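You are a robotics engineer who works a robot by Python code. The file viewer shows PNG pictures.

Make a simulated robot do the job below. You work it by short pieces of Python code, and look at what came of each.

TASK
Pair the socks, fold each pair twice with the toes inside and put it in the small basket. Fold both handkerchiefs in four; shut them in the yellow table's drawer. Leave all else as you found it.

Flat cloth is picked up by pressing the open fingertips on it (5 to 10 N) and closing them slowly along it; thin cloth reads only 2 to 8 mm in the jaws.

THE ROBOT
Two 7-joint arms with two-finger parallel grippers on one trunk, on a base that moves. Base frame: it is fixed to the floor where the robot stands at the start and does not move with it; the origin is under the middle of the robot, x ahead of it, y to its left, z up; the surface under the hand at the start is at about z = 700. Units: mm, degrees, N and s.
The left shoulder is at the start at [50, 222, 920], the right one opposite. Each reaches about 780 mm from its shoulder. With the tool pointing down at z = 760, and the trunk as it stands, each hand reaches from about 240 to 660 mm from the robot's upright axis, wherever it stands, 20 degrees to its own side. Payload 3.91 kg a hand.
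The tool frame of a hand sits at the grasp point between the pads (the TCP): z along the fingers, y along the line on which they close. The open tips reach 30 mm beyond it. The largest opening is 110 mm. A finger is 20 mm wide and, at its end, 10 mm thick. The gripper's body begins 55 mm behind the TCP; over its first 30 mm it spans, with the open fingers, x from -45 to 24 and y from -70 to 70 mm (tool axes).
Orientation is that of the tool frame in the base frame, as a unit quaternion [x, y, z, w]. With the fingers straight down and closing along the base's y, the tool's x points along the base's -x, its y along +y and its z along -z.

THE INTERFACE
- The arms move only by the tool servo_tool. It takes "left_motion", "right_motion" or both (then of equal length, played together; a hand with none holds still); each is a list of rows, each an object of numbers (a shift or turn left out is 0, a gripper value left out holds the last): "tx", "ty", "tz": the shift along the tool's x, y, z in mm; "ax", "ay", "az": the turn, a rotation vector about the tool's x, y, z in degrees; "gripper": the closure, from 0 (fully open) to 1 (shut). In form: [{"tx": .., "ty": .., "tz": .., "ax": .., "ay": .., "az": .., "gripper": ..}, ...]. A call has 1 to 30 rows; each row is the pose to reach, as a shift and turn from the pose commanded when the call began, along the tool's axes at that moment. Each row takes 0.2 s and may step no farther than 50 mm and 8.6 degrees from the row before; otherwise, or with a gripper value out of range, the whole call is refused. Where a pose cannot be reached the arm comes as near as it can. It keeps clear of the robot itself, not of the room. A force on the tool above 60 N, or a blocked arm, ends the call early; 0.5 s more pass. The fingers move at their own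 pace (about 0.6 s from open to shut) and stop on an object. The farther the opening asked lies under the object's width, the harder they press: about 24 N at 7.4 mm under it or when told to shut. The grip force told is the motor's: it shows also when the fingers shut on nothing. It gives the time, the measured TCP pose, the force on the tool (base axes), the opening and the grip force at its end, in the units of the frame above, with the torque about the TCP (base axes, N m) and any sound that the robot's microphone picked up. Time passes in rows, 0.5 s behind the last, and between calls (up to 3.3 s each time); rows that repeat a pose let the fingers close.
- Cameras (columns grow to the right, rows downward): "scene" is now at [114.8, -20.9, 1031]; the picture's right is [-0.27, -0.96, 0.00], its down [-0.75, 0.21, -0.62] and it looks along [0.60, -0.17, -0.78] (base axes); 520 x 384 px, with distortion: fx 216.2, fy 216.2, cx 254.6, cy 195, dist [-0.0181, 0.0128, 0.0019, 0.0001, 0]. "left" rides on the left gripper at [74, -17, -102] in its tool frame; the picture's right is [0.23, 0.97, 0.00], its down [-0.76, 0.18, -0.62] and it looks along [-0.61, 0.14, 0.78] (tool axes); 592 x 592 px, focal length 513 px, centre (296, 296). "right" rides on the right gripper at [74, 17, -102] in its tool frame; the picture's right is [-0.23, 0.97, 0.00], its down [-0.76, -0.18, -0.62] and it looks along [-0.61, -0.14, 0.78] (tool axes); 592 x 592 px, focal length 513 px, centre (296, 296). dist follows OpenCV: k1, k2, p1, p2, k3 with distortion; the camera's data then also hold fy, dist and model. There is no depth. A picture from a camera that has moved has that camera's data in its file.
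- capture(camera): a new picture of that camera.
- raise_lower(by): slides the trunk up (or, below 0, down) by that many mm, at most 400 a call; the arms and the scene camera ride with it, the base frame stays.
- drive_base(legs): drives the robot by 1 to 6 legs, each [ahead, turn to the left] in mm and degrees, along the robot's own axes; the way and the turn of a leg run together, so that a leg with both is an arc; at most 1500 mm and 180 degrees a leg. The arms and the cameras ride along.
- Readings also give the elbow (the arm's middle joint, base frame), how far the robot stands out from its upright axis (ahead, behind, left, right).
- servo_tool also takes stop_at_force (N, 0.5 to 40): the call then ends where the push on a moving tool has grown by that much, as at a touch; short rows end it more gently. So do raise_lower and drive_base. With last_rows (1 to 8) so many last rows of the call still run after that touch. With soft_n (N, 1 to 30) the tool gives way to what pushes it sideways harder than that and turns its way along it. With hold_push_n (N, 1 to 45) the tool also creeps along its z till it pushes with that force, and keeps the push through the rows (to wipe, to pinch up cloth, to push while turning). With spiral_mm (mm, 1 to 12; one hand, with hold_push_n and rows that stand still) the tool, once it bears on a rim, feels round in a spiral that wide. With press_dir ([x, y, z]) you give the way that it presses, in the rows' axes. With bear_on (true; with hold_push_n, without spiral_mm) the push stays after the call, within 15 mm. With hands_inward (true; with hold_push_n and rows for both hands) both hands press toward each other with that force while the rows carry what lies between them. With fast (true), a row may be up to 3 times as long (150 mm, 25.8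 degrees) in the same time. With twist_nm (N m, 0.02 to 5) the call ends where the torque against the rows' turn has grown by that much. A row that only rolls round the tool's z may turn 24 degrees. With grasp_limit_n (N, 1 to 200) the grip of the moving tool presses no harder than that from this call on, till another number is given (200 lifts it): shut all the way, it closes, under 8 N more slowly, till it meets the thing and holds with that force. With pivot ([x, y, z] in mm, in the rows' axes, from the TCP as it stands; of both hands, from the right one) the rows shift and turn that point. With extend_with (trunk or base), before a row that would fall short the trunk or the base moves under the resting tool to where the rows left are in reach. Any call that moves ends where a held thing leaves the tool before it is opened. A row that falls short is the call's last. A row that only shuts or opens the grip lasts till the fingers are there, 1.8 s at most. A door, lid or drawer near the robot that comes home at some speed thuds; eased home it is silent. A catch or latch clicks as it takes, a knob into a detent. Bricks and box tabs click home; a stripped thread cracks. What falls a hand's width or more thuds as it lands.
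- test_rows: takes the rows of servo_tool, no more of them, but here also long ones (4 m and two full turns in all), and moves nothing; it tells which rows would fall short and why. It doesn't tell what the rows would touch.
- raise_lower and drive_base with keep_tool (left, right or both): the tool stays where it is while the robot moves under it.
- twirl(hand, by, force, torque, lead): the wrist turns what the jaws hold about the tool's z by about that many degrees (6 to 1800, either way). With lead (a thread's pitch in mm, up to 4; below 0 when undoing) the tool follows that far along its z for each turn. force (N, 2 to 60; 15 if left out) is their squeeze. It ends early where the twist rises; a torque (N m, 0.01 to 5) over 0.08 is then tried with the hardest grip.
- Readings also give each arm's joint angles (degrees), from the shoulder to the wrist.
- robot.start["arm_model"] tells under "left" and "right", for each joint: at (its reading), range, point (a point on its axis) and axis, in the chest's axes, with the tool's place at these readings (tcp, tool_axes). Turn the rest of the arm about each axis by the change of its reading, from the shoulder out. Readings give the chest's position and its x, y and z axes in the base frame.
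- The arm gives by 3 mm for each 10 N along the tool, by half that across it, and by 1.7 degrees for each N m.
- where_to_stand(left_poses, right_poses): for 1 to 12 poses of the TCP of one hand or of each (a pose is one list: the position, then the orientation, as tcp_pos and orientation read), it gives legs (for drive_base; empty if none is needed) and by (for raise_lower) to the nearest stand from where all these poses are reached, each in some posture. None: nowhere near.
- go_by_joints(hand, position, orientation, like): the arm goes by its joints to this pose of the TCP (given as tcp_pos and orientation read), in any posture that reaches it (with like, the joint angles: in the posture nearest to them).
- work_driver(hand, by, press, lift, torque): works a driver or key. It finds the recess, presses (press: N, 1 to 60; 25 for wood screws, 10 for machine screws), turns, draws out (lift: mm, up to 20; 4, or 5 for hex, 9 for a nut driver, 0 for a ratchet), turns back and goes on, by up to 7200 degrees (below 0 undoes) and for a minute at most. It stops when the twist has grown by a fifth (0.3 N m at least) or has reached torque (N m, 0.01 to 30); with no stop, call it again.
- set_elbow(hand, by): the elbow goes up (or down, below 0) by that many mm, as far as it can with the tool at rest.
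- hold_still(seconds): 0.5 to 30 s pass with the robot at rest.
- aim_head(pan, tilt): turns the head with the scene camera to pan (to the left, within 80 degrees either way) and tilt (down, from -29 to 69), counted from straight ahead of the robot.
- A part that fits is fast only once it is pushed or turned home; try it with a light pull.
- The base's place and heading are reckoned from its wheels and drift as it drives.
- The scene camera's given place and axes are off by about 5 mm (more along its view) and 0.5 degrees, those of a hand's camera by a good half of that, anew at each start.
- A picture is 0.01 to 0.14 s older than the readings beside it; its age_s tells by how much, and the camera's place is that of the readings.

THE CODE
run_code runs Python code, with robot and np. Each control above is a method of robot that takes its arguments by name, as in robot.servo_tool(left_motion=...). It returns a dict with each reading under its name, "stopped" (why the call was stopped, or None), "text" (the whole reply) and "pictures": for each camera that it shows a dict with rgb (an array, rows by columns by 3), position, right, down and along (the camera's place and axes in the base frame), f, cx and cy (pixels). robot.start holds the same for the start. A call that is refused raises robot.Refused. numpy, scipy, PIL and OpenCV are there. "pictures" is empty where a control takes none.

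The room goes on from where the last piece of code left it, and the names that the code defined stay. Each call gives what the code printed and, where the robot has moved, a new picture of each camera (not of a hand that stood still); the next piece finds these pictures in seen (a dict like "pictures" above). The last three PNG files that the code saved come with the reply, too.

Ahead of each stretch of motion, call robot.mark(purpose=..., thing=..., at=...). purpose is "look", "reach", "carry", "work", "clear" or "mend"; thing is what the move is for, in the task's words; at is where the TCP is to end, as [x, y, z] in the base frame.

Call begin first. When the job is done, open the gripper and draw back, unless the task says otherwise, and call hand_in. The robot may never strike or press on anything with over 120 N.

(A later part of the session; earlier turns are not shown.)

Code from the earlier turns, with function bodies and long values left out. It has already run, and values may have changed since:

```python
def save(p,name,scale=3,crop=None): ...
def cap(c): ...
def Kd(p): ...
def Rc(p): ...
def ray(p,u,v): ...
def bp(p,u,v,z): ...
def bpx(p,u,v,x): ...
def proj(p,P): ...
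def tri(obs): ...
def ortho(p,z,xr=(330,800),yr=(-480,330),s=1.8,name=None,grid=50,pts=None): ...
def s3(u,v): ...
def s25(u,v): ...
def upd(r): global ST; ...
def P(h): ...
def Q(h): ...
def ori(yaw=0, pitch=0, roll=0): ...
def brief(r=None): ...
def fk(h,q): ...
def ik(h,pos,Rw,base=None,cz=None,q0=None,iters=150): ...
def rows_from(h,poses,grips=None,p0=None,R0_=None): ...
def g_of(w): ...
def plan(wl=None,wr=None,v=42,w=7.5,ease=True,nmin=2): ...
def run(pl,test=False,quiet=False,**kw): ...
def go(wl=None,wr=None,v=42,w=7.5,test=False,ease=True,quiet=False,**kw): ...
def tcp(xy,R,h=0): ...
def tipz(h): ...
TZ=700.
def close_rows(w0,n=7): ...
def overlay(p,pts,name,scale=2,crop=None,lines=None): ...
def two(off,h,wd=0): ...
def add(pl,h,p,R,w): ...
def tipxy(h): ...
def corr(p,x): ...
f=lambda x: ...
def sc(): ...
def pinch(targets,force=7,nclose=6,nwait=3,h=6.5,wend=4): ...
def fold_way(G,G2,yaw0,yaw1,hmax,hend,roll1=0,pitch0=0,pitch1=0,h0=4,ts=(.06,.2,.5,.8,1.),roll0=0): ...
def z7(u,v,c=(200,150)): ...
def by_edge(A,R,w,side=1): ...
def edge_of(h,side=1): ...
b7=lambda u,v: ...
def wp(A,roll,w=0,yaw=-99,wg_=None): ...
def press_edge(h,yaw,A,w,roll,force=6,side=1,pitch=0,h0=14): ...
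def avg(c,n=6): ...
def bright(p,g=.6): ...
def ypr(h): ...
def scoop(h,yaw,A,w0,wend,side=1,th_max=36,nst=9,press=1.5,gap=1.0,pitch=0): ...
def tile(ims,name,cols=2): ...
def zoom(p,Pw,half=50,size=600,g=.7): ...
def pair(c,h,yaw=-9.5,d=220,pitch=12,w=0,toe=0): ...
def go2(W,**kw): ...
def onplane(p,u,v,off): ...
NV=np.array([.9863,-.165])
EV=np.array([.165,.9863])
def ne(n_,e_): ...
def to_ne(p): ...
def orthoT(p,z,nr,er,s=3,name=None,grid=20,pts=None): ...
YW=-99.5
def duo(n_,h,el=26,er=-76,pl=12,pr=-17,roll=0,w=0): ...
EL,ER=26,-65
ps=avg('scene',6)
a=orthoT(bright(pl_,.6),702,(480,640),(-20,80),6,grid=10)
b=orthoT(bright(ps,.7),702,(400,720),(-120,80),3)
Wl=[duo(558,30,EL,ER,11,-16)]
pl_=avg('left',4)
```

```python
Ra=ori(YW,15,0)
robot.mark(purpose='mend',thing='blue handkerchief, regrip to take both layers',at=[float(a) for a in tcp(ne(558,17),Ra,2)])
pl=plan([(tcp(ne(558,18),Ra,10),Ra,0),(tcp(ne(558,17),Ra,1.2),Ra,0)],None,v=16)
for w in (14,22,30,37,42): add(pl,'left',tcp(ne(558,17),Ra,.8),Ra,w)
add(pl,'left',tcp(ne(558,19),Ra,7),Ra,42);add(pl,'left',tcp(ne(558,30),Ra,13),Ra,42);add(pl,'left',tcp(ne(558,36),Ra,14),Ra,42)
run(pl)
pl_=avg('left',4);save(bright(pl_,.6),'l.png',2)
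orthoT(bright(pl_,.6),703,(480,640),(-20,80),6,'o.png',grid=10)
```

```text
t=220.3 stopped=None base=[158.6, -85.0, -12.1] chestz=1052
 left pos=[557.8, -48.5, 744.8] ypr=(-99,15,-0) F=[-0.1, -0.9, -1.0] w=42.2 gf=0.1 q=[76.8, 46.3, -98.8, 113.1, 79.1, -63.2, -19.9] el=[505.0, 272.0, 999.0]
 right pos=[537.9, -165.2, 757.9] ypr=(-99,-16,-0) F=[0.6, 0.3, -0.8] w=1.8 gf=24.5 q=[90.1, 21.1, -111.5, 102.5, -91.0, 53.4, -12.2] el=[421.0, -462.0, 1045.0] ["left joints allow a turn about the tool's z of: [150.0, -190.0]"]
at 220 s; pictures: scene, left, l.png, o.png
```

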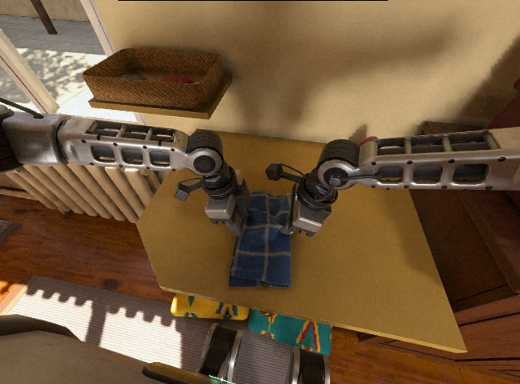

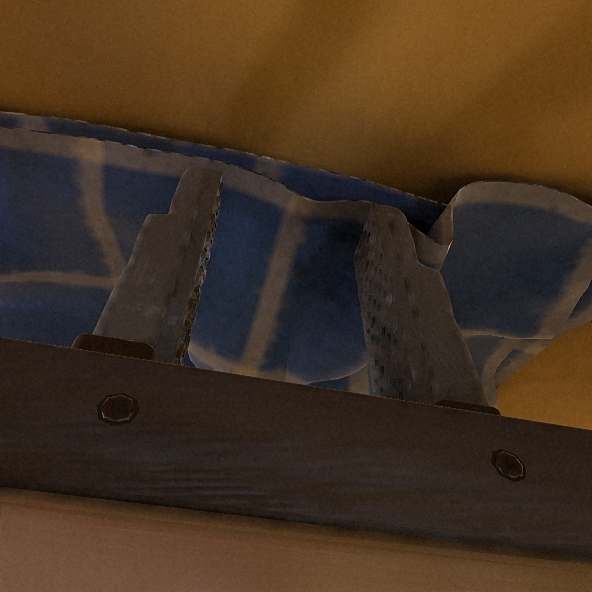

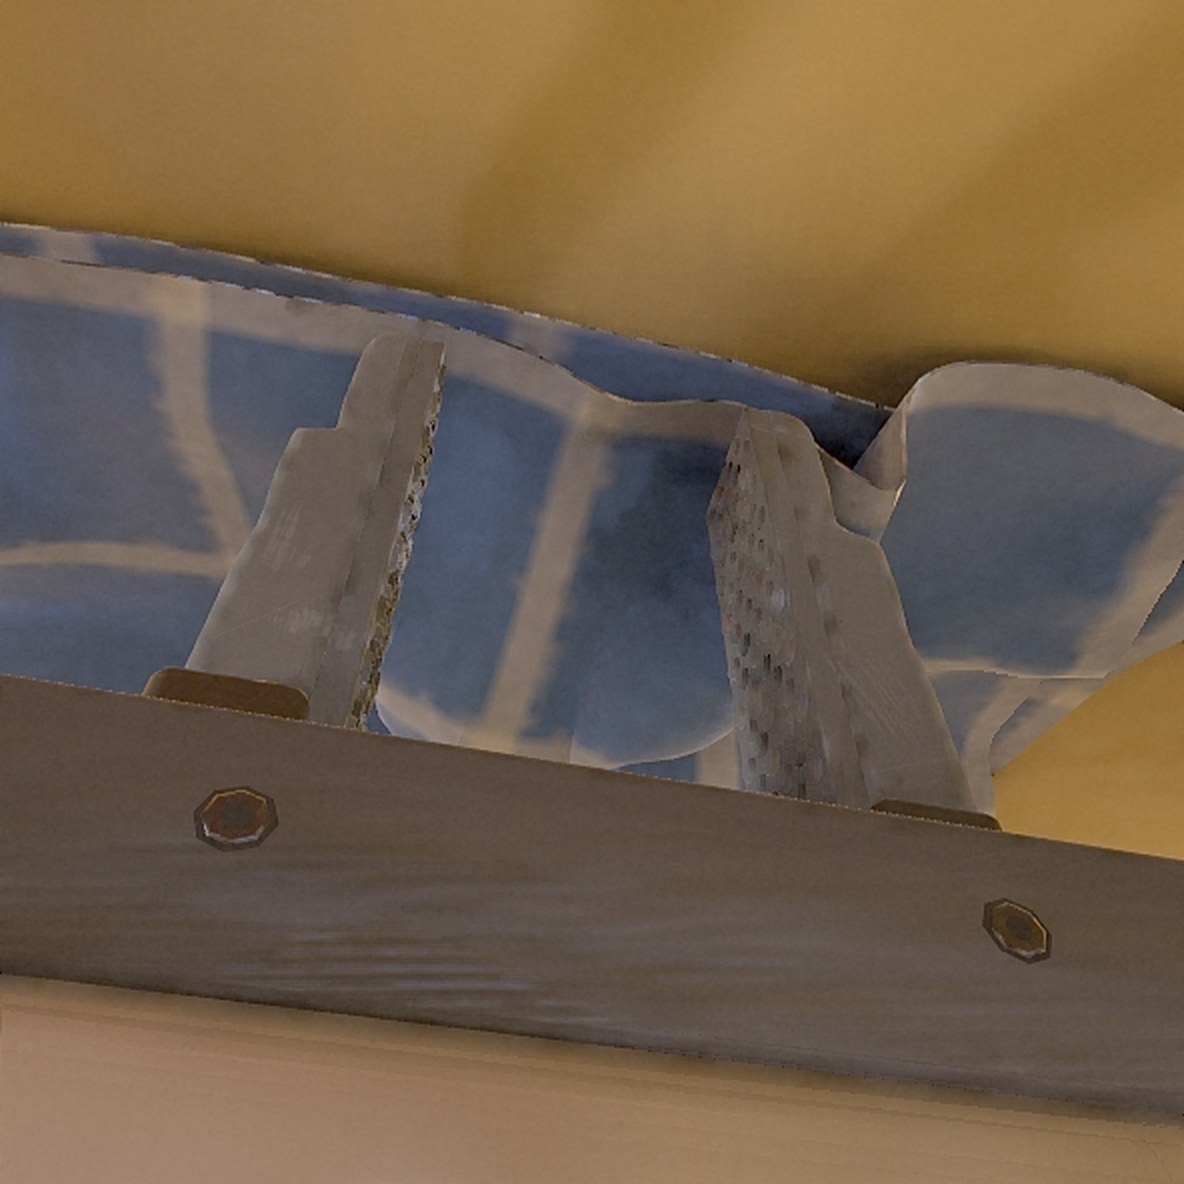

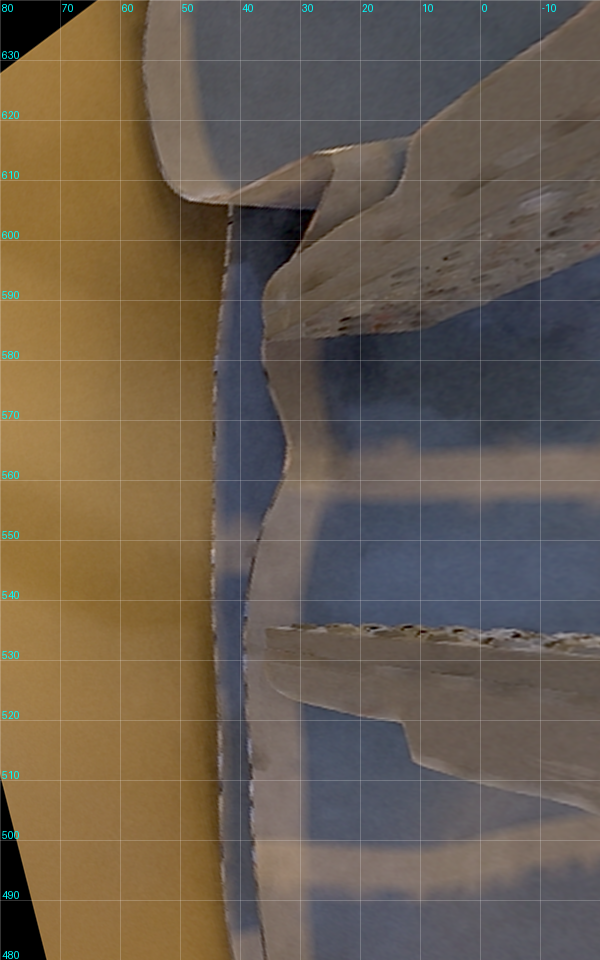

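```python
EL=35;Ra=ori(YW,13,0)
robot.mark(purpose='mend',thing='blue handkerchief, pinch both layers',at=[float(a) for a in tcp(ne(558,EL),Ra,1)])
pinch({'left':(ne(558,EL),Ra,42,0)},force=9,h=2,nclose=8)
pl_=avg('left',4);save(bright(pl_,.6),'l.png',2)
```

```text
t=228.6 stopped=None base=[158.6, -85.0, -12.1] chestz=1052
 left pos=[556.8, -52.7, 732.6] ypr=(-99,14,-0) F=[-1.6, -0.7, 9.3] w=4.5 gf=2.1 q=[75.5, 44.4, -99.3, 111.5, 77.5, -63.3, -19.1] el=[508.0, 264.0, 992.0]
 right pos=[537.4, -165.1, 758.1] ypr=(-99,-16,-0) F=[1.1, 0.8, -0.3] w=1.8 gf=23.7 q=[90.1, 21.1, -111.6, 102.5, -91.0, 53.4, -12.2] el=[421.0, -462.0, 1045.0] ["left joints allow a turn about the tool's z of: [150.0, -190.0]"]
{'left': 701.1}
at 229 s; pictures: scene, left, l.png
```

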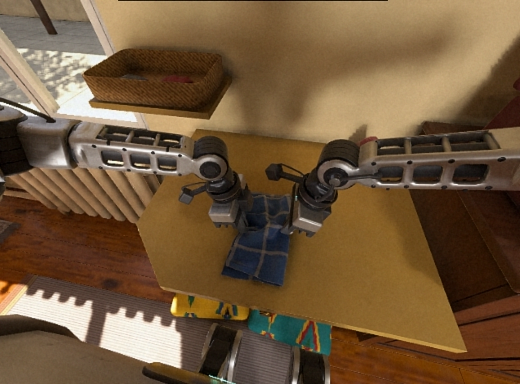

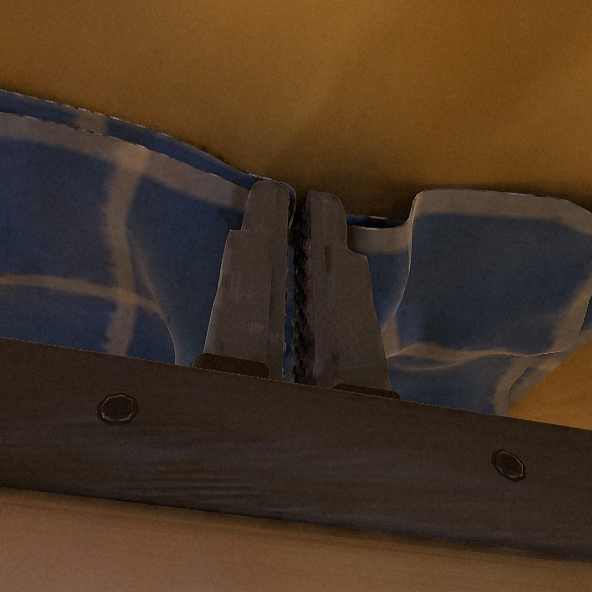

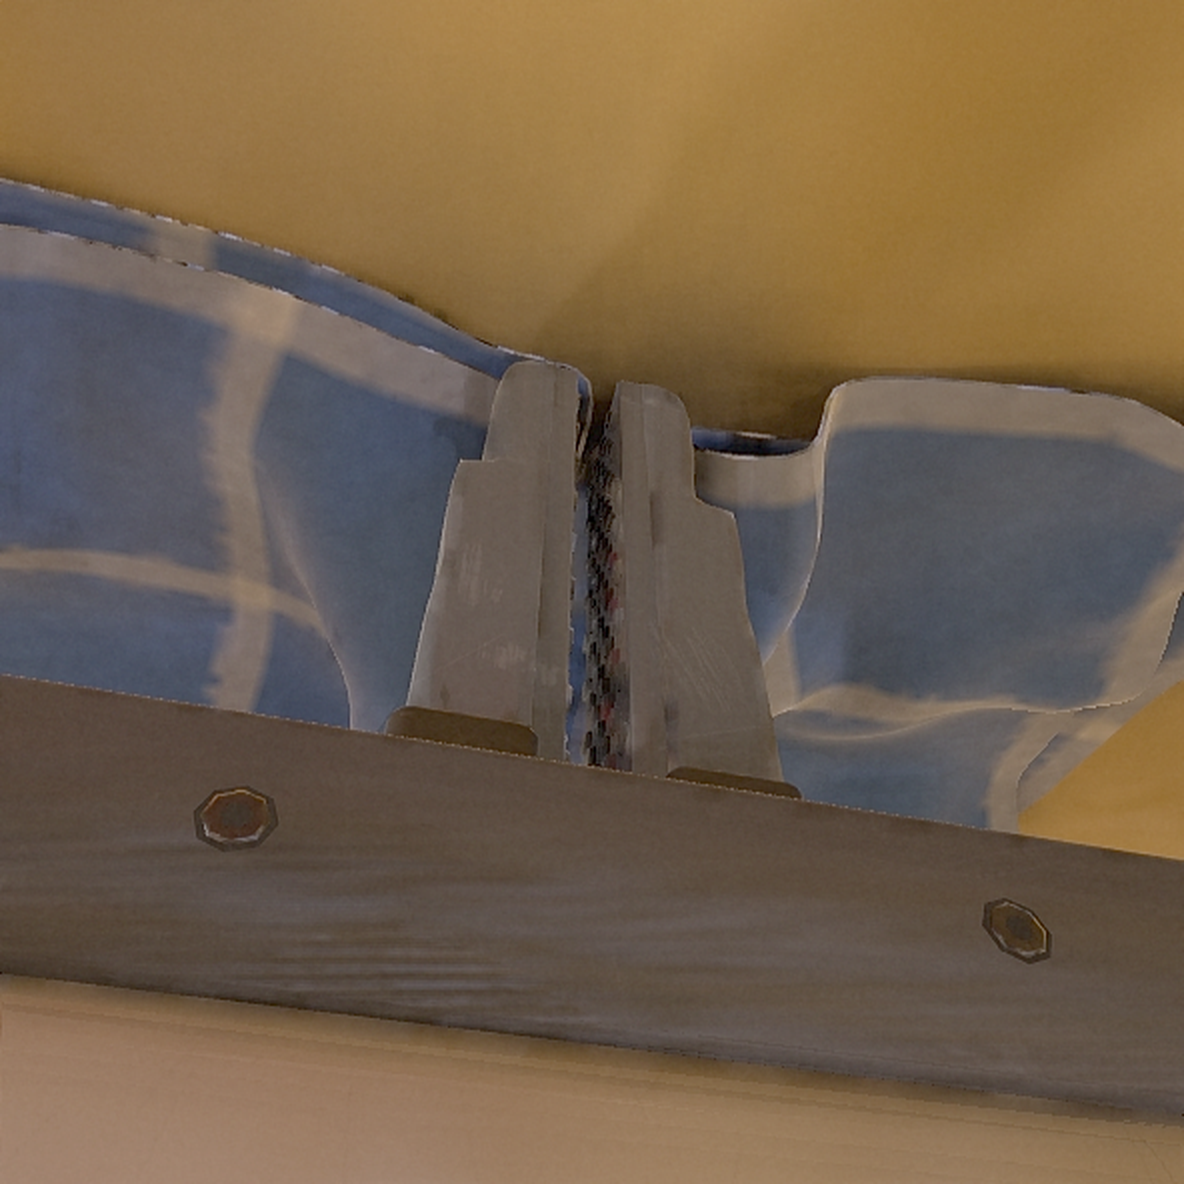

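```python
r=upd(robot.servo_tool(left_motion=[{'tz':-1.5,'gripper':1.0},{'tz':-2.5,'gripper':1.0}]));brief(r);print(r['text'][:600])
```

```text
t=229.4 stopped=None base=[158.6, -85.0, -12.1] chestz=1052
 left pos=[557.1, -52.6, 732.7] ypr=(-100,14,-0) F=[-1.3, -0.6, 5.9] w=2.1 gf=24.2 q=[75.5, 44.5, -99.2, 111.5, 77.6, -63.3, -19.2] el=[508.0, 264.0, 992.0]
 right pos=[537.5, -165.1, 758.1] ypr=(-99,-16,-0) F=[1.4, 1.1, -0.3] w=1.8 gf=24.0 q=[90.1, 21.1, -111.5, 102.5, -91.0, 53.4, -12.2] el=[421.0, -462.0, 1045.0] ["left joints allow a turn about the tool's z of: [150.0, -190.0]"]
time: 229.4
left_tcp_pos: [557.1, -52.6, 732.7]
left_orientation: [0.758, 0.641, -0.091, 0.075]
left_force: [-1.3, -0.6, 5.9]
left_moment: [0.07, 0.15, -0.04]
left_gripper_width: 2.1
left_finger_force: 24.2
left_joint angles: [75.5, 44.5, -99.2, 111.5, 77.6, -63.3, -19.2]
left_elbow: [508.0, 264.0, 992.0]
right_tcp_pos: [537.5, -165.1, 758.1]
right_orientation: [0.755, 0.641, 0.104, -0.091]
right_force: [1.4, 1.1, -0.3]
right_moment: [0.08, 0.27, 0.27]
right_gripper_width: 1.8
right_finger_force: 24.0
right_joint angles: [90.1, 21.1, -111.5, 102.5, -91.0, 53.4, -12.2]
right_elbow: [421.0, -462
at 229 s; pictures: scene
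```

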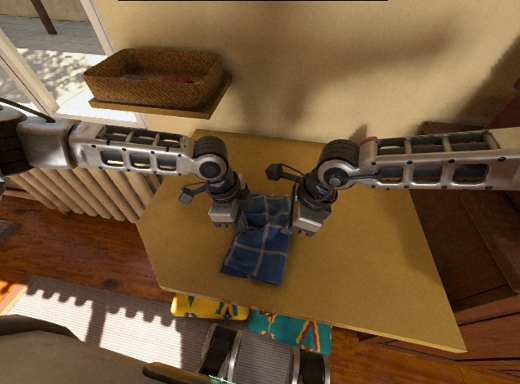

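```python
def duo(n_,h,el=35,er=-65,pl=13,pr=-17,roll=0,w=0,dh=5):
    a=ori(YW,pl,roll);b=ori(YW,pr,roll)
    return (tcp(ne(n_,el),a,h),a,w),(tcp(ne(n_,er),b,h+dh),b,w)
Wl=[duo(560,35),duo(572,85),duo(608,136)]
robot.mark(purpose='work',thing='blue handkerchief, second fold: lift at the middle',at=[float(a) for a in Wl[-1][0][0]])
go2(Wl,v=26)
save(bright(avg('scene',4),.8),'s.png',5,(170,110,370,310))
```

```text
t=231.5 stopped=None base=[158.6, -85.0, -12.1] chestz=1052
 left pos=[606.5, -58.8, 865.1] ypr=(-100,13,0) F=[-0.1, 0.7, -0.3] w=2.1 gf=23.9 q=[89.7, 43.0, -89.9, 105.9, 95.1, -78.4, -25.1] el=[520.0, 255.0, 1051.0]
 right pos=[587.4, -173.5, 873.3] ypr=(-100,-17,0) F=[0.8, 1.9, -0.2] w=1.8 gf=24.4 q=[99.0, 22.0, -100.9, 95.0, -76.0, 65.9, -22.4] el=[416.0, -465.0, 1093.0] ["left joints allow a turn about the tool's z of: [140.0, -200.0]", "right joints allow a turn about the tool's z of: [230.0, -150.0]"]
at 232 s; pictures: scene, right, left, s.png
```

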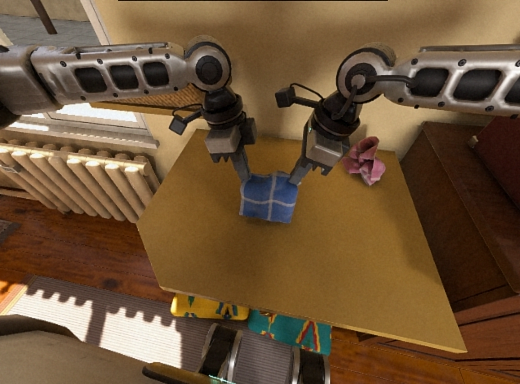

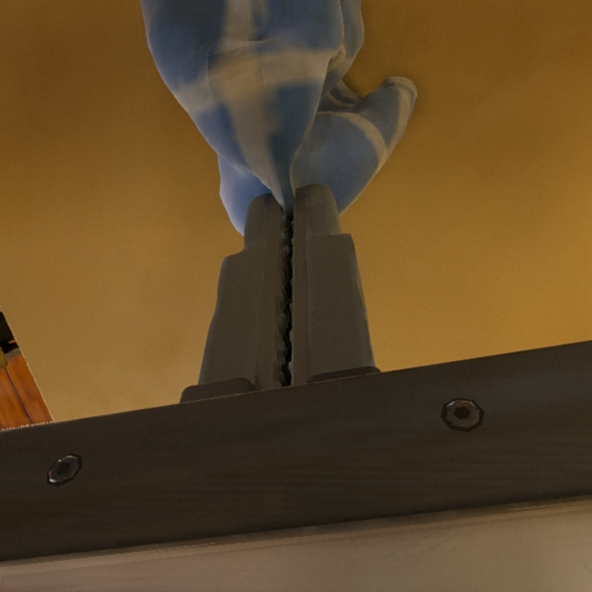

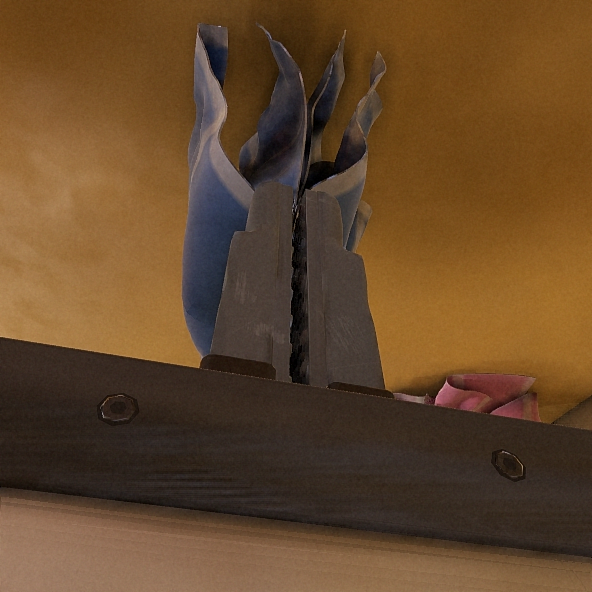

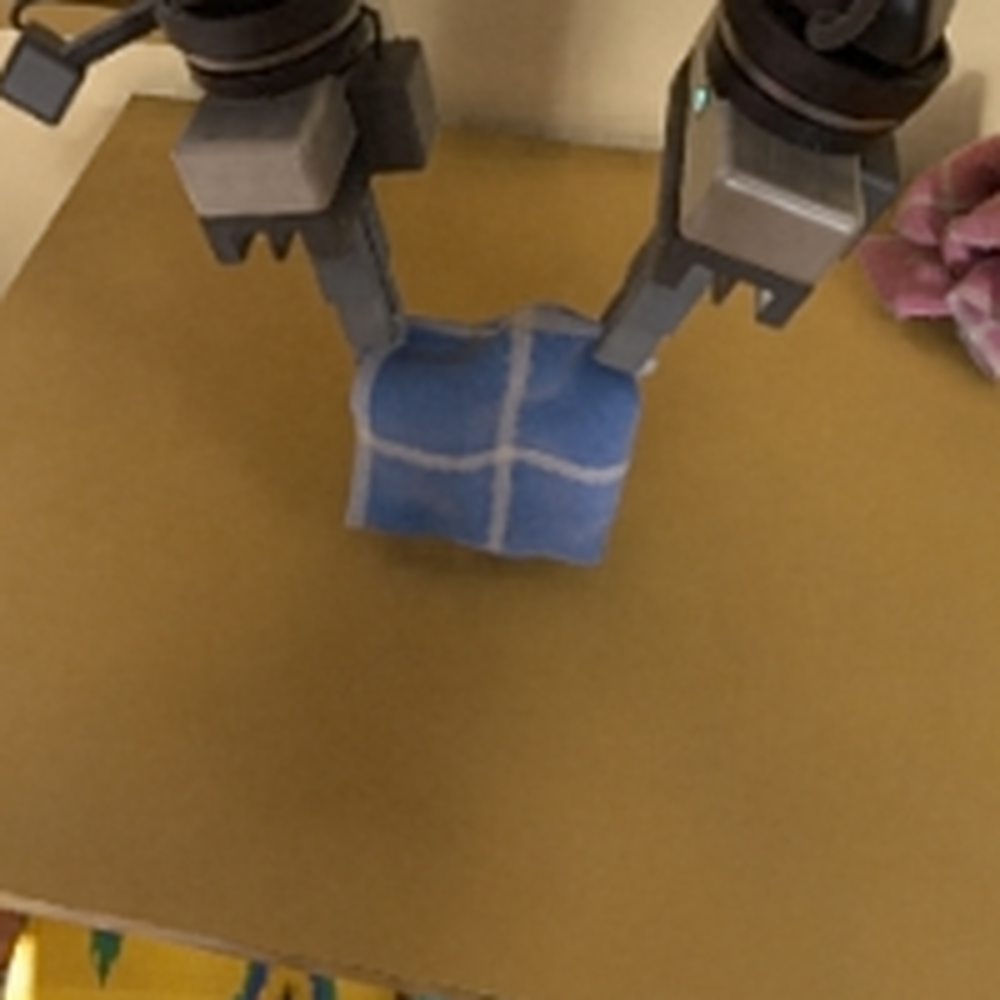

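```python
pl_=avg('left',3);pr_=avg('right',3);ps=avg('scene',3)
def on_e(p,u,v,e_):
    w=ray(p,u,v);o=np.array(p['position'],float);t=(e_-o[:2]@EV)/(w[:2]@EV);X=o+t*w;return np.r_[to_ne(X[:2]),X[2]-TZ].round(0)
for uv in ((198,25),(227,27),(258,25),(345,30),(378,52)): print(uv,on_e(pl_,*uv,40),on_e(pl_,*uv,48))
X,res=tri([(pl_,198,25),(ps,170+347/5,110+524/5)]);print(to_ne(X[:2]),X[2]-TZ,res)
print('right far corner',on_e(pr_,412,80,-75),on_e(pr_,412,80,-85))
def on_n(p,u,v,n_):
    w=ray(p,u,v);o=np.array(p['position'],float);t=(n_-o[:2]@NV)/(w[:2]@NV);X=o+t*w;return np.r_[to_ne(X[:2]),X[2]-TZ].round(0)
for n_ in (570,585,600): print(on_n(ps,170+600/5,110+562/5,n_))
```

```text
(198, 25) [564.  40.  45.] [567.  48.  62.]
(227, 27) [575.  40.  41.] [576.  48.  58.]
(258, 25) [586.  40.  32.] [587.  48.  50.]
(345, 30) [624.  40.  16.] [621.  48.  36.]
(378, 52) [638.  40.  29.] [634.  48.  47.]
[564.34646212  39.84625939] 45.11013428274225 [array([0.4, 0.6]), array([-0.1,  0. ])]
right far corner [ 1018.   -75. -2474.] [ 1115.   -85. -3154.]
[570. -78.  41.]
[585. -79.  18.]
[600. -81.  -5.]
at 233 s; pictures: none, as the robot has not moved
```

```python
Wd=[duo(670,134,roll=14),duo(690,120,roll=22),duo(672,104,roll=24),duo(632,86,roll=24),duo(585,66,roll=22)]
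We=[duo(530,34,roll=19),duo(492,5,roll=16,dh=3)]
go2(Wd+We,test=True)
for a,b in Wd[-1:]+We: print(ik('left',a[0],a[1]),ik('right',b[0],b[1]))
```

```text
10 rows: every row is in reach
(array([  82.,   48., -100.,  127.,   54.,  -67.,    2.]), 0.1, 0.0, array([ 504.,  281., 1019.])) (array([  98.,   22., -115.,  117., -121.,   53.,   19.]), 0.2, 0.0, array([ 416., -464., 1085.]))
(array([  77.,   49., -104.,  134.,   46.,  -68.,    9.]), 0.1, 0.0, array([498., 286., 999.])) (array([  94.,   21., -118.,  123., -129.,   56.,   27.]), 0.1, 0.0, array([ 419., -462., 1061.]))
(array([  71.,   49., -106.,  136.,   41.,  -68.,   12.]), 0.0, 0.0, array([492., 286., 979.])) (array([  88.,   21., -120.,  126., -134.,   58.,   31.]), 0.1, 0.0, array([ 420., -459., 1033.]))
at 233 s; pictures: scene
```

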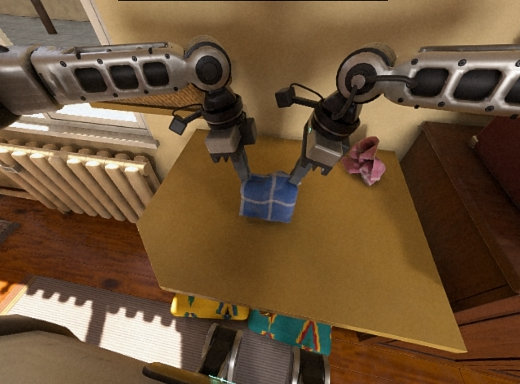

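```python
robot.mark(purpose='work',thing='blue handkerchief, second fold: lay it down',at=[float(a) for a in We[-1][0][0]])
go2(Wd,v=24)
save(bright(avg('left',3),.7),'l.png',1.6)
```

```text
t=235.6 stopped=None base=[158.6, -85.0, -12.1] chestz=1053
 left pos=[572.7, -54.2, 795.1] ypr=(-99,13,22) F=[0.4, 1.6, -1.2] w=2.1 gf=24.0 q=[81.0, 48.5, -99.1, 127.2, 53.6, -67.1, 1.7] el=[502.0, 281.0, 1016.0]
 right pos=[553.3, -167.2, 800.3] ypr=(-99,-17,22) F=[-0.5, -1.1, 1.5] w=1.8 gf=23.8 q=[97.0, 22.0, -114.3, 116.4, -121.4, 54.7, 17.9] el=[417.0, -466.0, 1079.0] ["left joints allow a turn about the tool's z of: [200.0, -240.0]", "right joints allow a turn about the tool's z of: [210.0, -230.0]"]
at 236 s; pictures: scene, right, left, l.png
```

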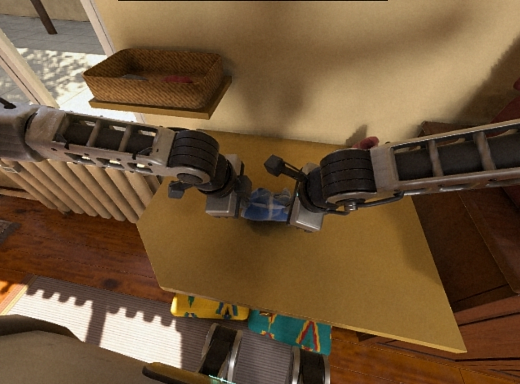

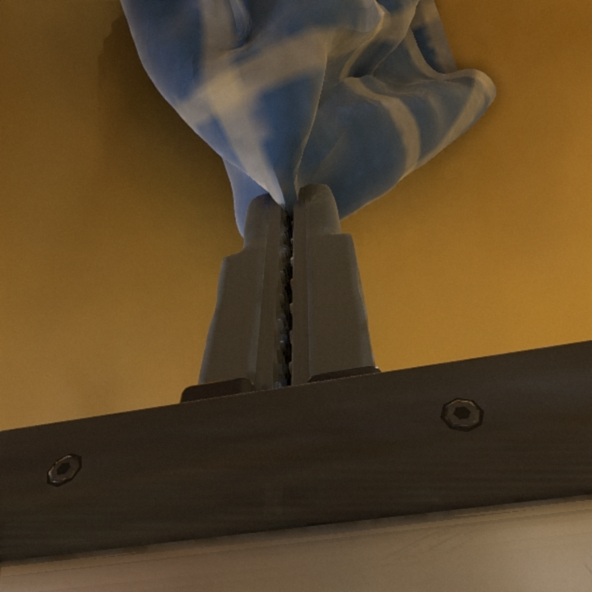

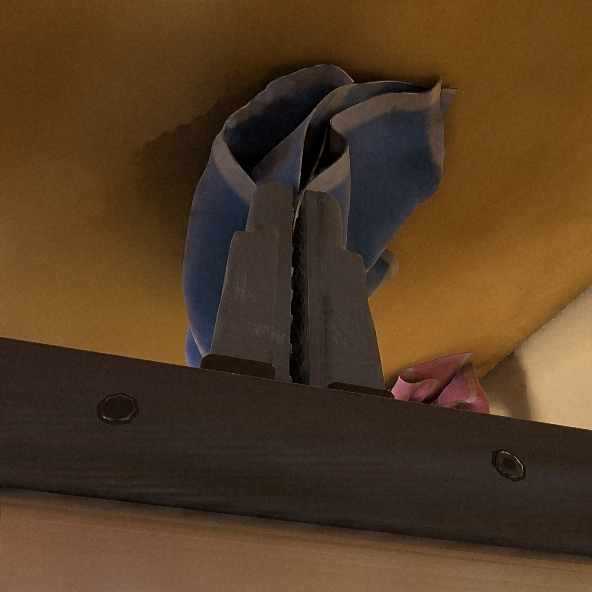

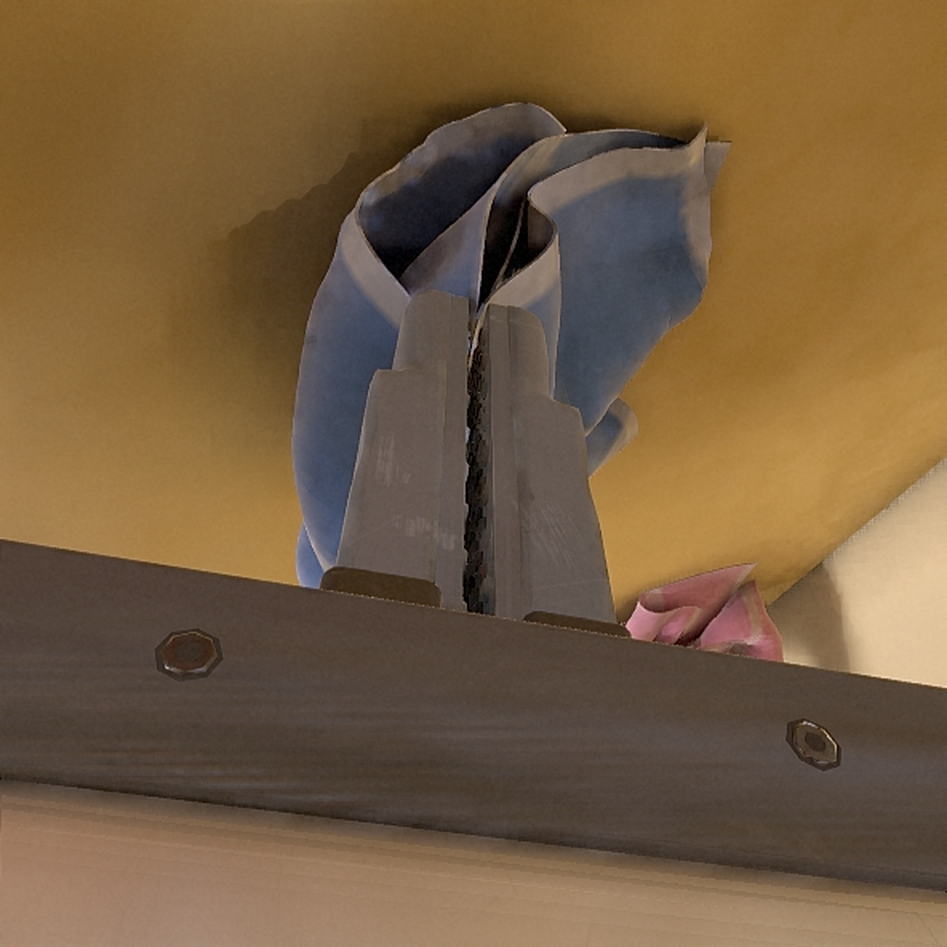

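```python
We=[duo(535,38,36,-66,roll=20),duo(505,18,37,-67,roll=18,dh=3),duo(486,7,37,-67,roll=16,dh=2)]
go2(We,v=20)
save(bright(avg('left',3),.7),'l.png',1.6);save(bright(avg('scene',4),.8),'s.png',5,(170,130,370,330))
```

```text
t=237.7 stopped=None base=[158.6, -85.0, -12.1] chestz=1053
 left pos=[477.9, -36.3, 736.8] ypr=(-99,13,16) F=[0.7, 0.3, 0.3] w=2.1 gf=23.7 q=[69.3, 50.1, -105.2, 137.6, 39.1, -69.2, 11.7] el=[486.0, 291.0, 975.0]
 right pos=[459.3, -152.6, 738.8] ypr=(-100,-17,16) F=[2.3, 0.1, -0.3] w=1.8 gf=23.8 q=[86.7, 20.7, -118.8, 126.5, -135.6, 59.5, 31.5] el=[420.0, -461.0, 1026.0] ["left joints allow a turn about the tool's z of: [220.0, -230.0]", "right joints allow a turn about the tool's z of: [200.0, -250.0]"]
at 238 s; pictures: scene, right, left, l.png, s.png
```

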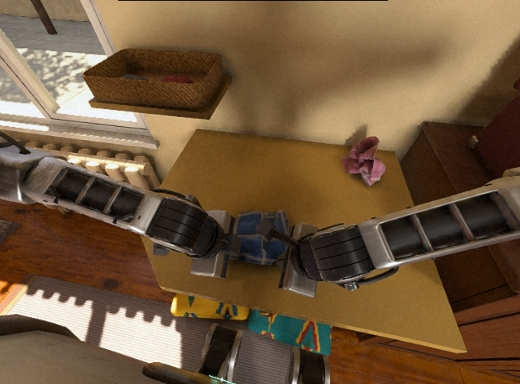

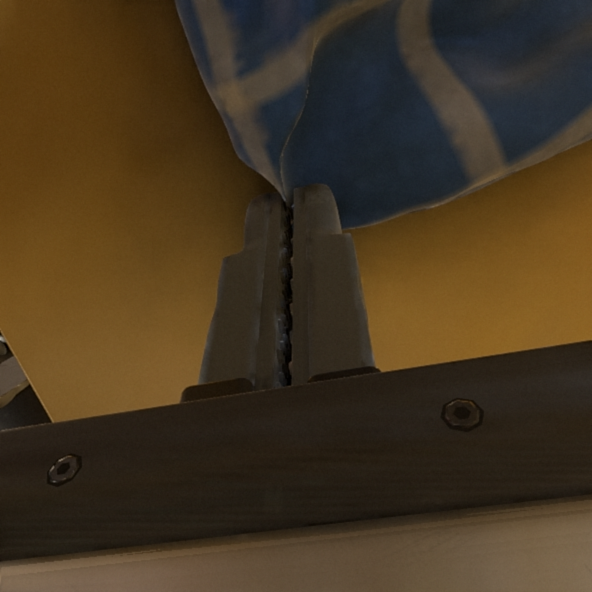

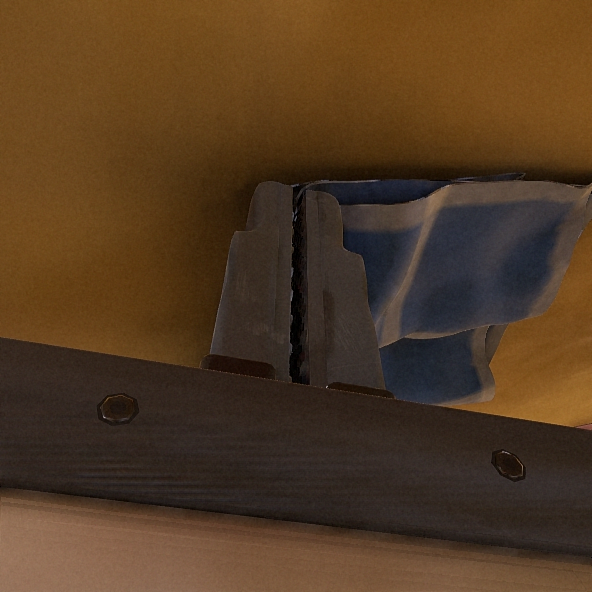

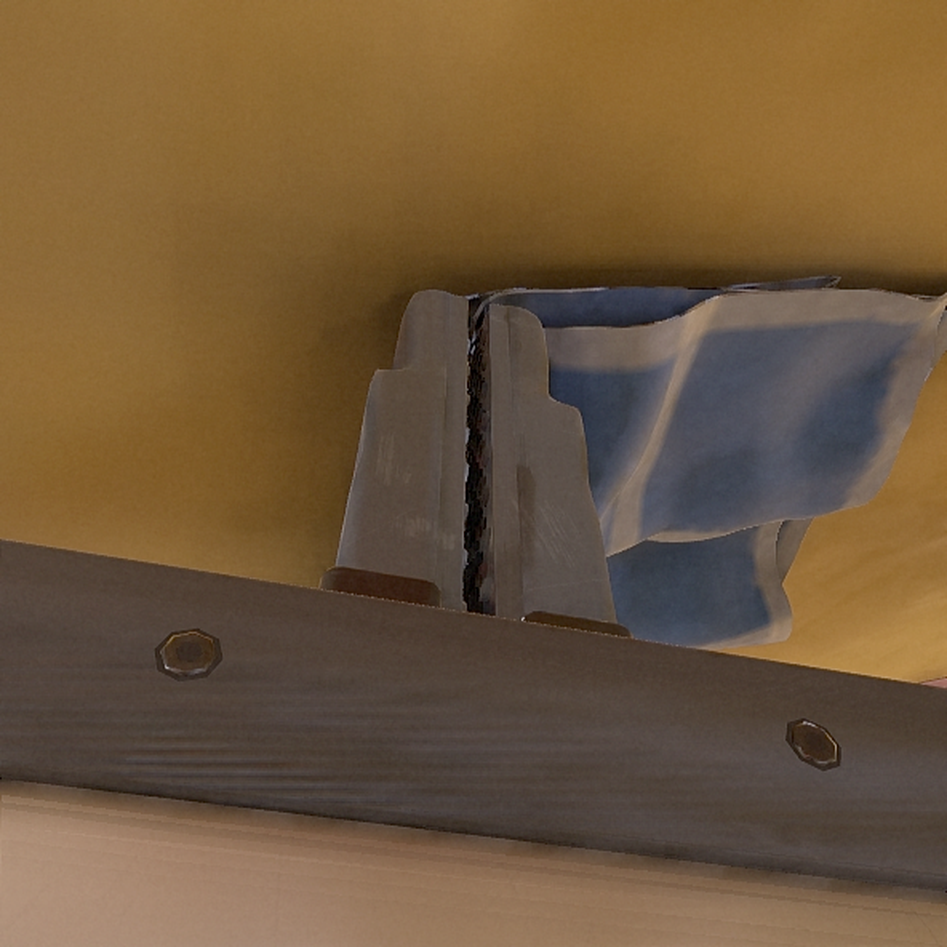

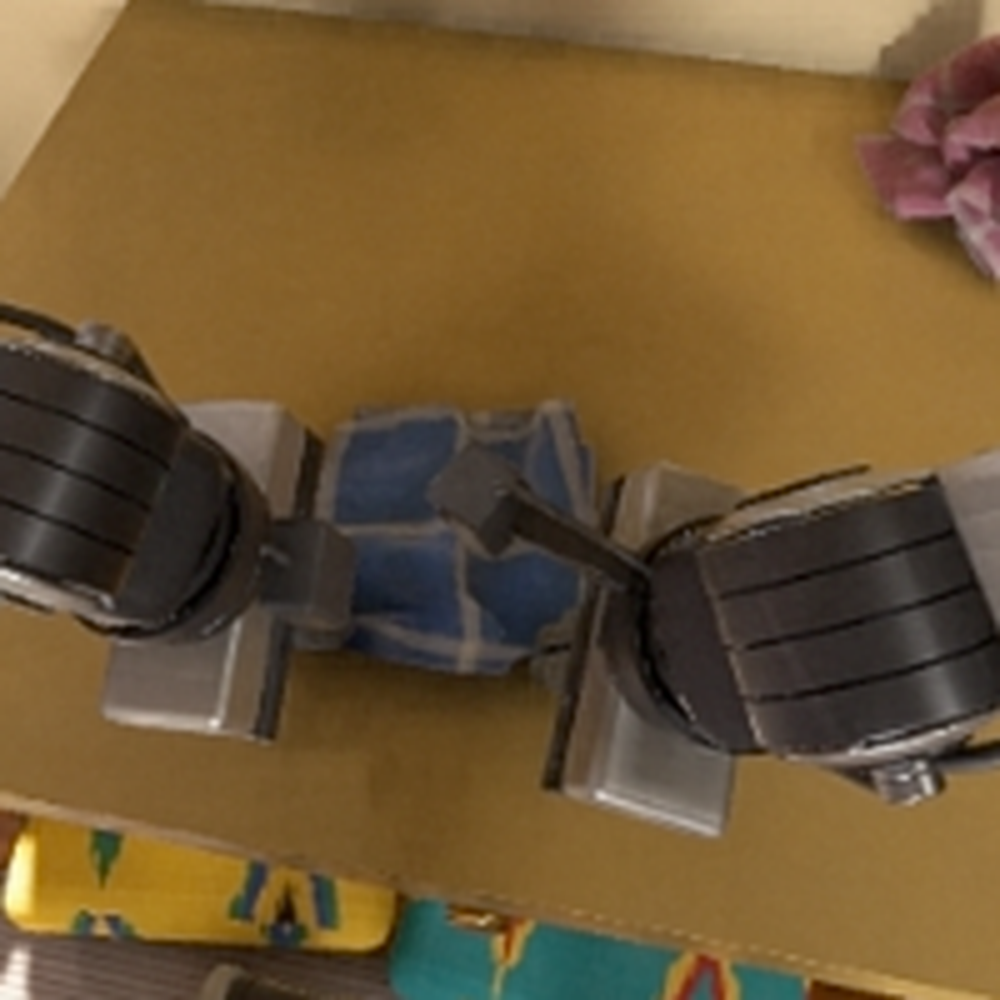

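```python
robot.mark(purpose='clear',thing='blue handkerchief',at=[float(a) for a in duo(470,70,50,-90)[0][0]])
pl={'left':([],[]),'right':([],[])}
for w,dz in ((12,1.5),(22,4),(24,12)):
    for h in pl:
        R=Q(h);add(pl,h,P(h)-R.apply([0,1,0])*(w-2)/2*.85+[0,0,dz]+(0 if dz<10 else -R.apply([0,0,8])),R,w)
a=ori(YW,8,8);b=ori(YW+10,-10,6);a2=ori(YW+10,5,0);b2=ori(YW+35,0,0)
p2=plan([(tcp(ne(470,40),a,45),a,24),(tcp(ne(490,70),a2,95),a2,28)],[(tcp(ne(472,-75),b,48),b,24),(tcp(ne(520,-150),b2,110),b2,28)],v=36)
for h in pl: pl[h][0].extend(p2[h][0][1:]);pl[h][1].extend(p2[h][1][1:])
print([ (np.round(p_,0)) for p_,R in pl['left'][0]])
print([ (np.round(p_,0)) for p_,R in pl['right'][0]])
run(pl,test=True)
```

```text
[array([474., -36., 737.]), array([470., -35., 738.]), array([467., -33., 754.]), array([469., -35., 761.]), array([467., -33., 775.]), array([468., -30., 789.]), array([473., -25., 802.]), array([481., -18., 814.]), array([491., -12., 823.]), array([495.,  -9., 826.])]
[array([ 455., -152.,  739.]), array([ 451., -151.,  741.]), array([ 448., -152.,  756.]), array([ 451., -154.,  763.]), array([ 450., -157.,  779.]), array([ 452., -164.,  794.]), array([ 460., -180.,  809.]), array([ 471., -203.,  824.]), array([ 483., -225.,  836.]), array([ 488., -234.,  840.])]
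10 rows: every row is in reach
at 238 s; pictures: scene
```

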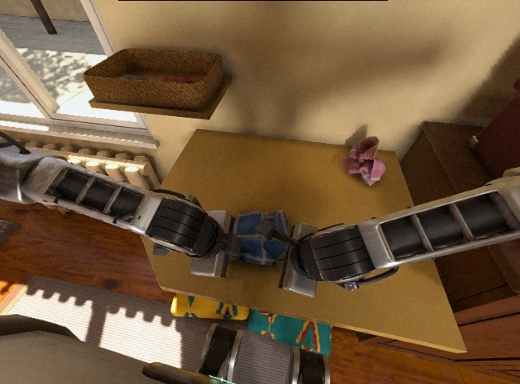

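```python
pl={'left':([],[]),'right':([],[])}
for w,dz in ((12,1.5),(22,4),(24,12)):
    for h in pl:
        R=Q(h);add(pl,h,P(h)-R.apply([0,1,0])*(w-2)/2*.85+[0,0,dz]+(0 if dz<10 else -R.apply([0,0,8])),R,w)
a=ori(YW,9,9);b=ori(YW+6,-11,8);a1=ori(YW+6,6,3);b1=ori(YW+35,-2,0);a2=ori(YW+12,5,0);b2=ori(-32,8,0)
p2=plan([(tcp(ne(470,40),a,45),a,24),(tcp(ne(485,62),a1,85),a1,28),(tcp(ne(500,75),a2,100),a2,28)],[(tcp(ne(472,-75),b,48),b,24),(tcp(ne(520,-160),b1,105),b1,28),(tcp((650,-378),b2,105),b2,28)],v=40)
for h in pl: pl[h][0].extend(p2[h][0][1:]);pl[h][1].extend(p2[h][1][1:])
t=run(pl,test=True)
if 'every row' in t['text']:
    run(pl)
    pl_=avg('left',3);pr_=avg('right',4);ps=avg('scene',4)
    save(bright(pr_,.8),'r.png',2)
    a=orthoT(bright(pl_,.7),706,(440,640),(-120,80),3);b=orthoT(bright(ps,.8),706,(440,640),(-120,80),3);tile([a,b],'o.png',2)
```

```text
15 rows: every row is in reach
Traceback (most recent call last):
  File "code99", line 10, in <module>
    run(pl)
    ~~~^^^^
  File "code7", line 50, in run
    r=upd(robot.servo_tool(**{h+'_motion':rows_from(h,pl[h][0][k:k+ch],pl[h][1][k:k+ch]) for h in pl},**kw));k+=ch
          ~~~~~~~~~~~~~~~~^^^^^^^^^^^^^^^^^^^^^^^^^^^^^^^^^^^^^^^^^^^^^^^^^^^^^^^^^^^^^^^^^^^^^^^^^^^^^^^^^
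Refused: row 4 steps farther than a row can; nothing moved
at 238 s; pictures: scene
```

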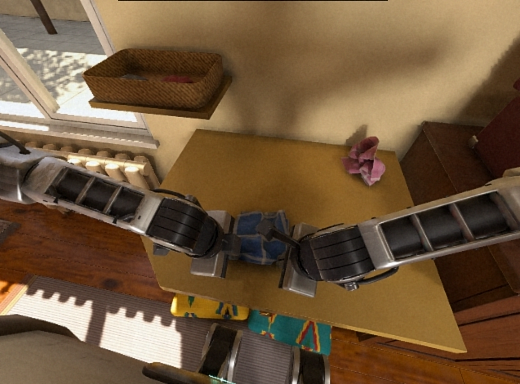

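```python
def plan_from(start,wl=None,wr=None,**kw):
    global P,Q
    P0,Q0=P,Q
    try:
        P=lambda h:start[h][0];Q=lambda h:start[h][1]
        return plan(wl,wr,**kw)
    finally: P,Q=P0,Q0
def extend(pl,wl=None,wr=None,**kw):
    p2=plan_from({h:pl[h][0][-1] for h in pl},wl,wr,**kw)
    for h in pl: pl[h][0].extend(p2[h][0]);pl[h][1].extend(p2[h][1])
    return pl
pl={'left':([],[]),'right':([],[])}
for w,dz in ((12,1.5),(22,4),(24,12)):
    for h in pl:
        R=Q(h);add(pl,h,P(h)-R.apply([0,1,0])*(w-2)/2*.85+[0,0,dz]+(0 if dz<10 else -R.apply([0,0,8])),R,w)
a=ori(YW,11,13);b=ori(YW+3,-14,13);a1=ori(YW+6,6,3);b1=ori(YW+35,-2,2)
extend(pl,[(tcp(ne(468,40),a,50),a,24),(tcp(ne(485,62),a1,85),a1,28),(tcp(ne(500,75),a2,100),a2,28)],[(tcp(ne(470,-74),b,52),b,24),(tcp(ne(520,-160),b1,105),b1,28),(tcp((650,-378),b2,105),b2,28)],v=40)
run(pl)
pl_=avg('left',3);pr_=avg('right',4);ps=avg('scene',4)
save(bright(pr_,.8),'r.png',2)
a=orthoT(bright(pl_,.7),706,(440,640),(-120,80),3);b=orthoT(bright(ps,.8),706,(440,640),(-120,80),3);tile([a,b],'o.png',2)
```

```text
t=241.3 stopped=None base=[158.6, -85.0, -12.1] chestz=1053
 left pos=[506.1, -5.9, 830.8] ypr=(-87,5,-0) F=[-0.4, 0.4, -2.0] w=28.2 gf=0.1 q=[86.0, 52.5, -93.2, 131.6, 83.8, -82.2, 4.0] el=[493.0, 297.0, 1038.0]
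 right pos=[646.1, -376.0, 837.3] ypr=(-32,8,0) F=[-0.1, -0.1, -0.9] w=27.8 gf=0.0 q=[103.0, 31.4, -115.4, 83.2, -84.3, 70.1, -110.2] el=[385.0, -506.0, 1104.0] ["left joints allow a turn about the tool's z of: [170.0, -170.0]", "right joints allow a turn about the tool's z of: [290.0, -60.0]"]
at 241 s; pictures: scene, right, left, r.png, o.png
```

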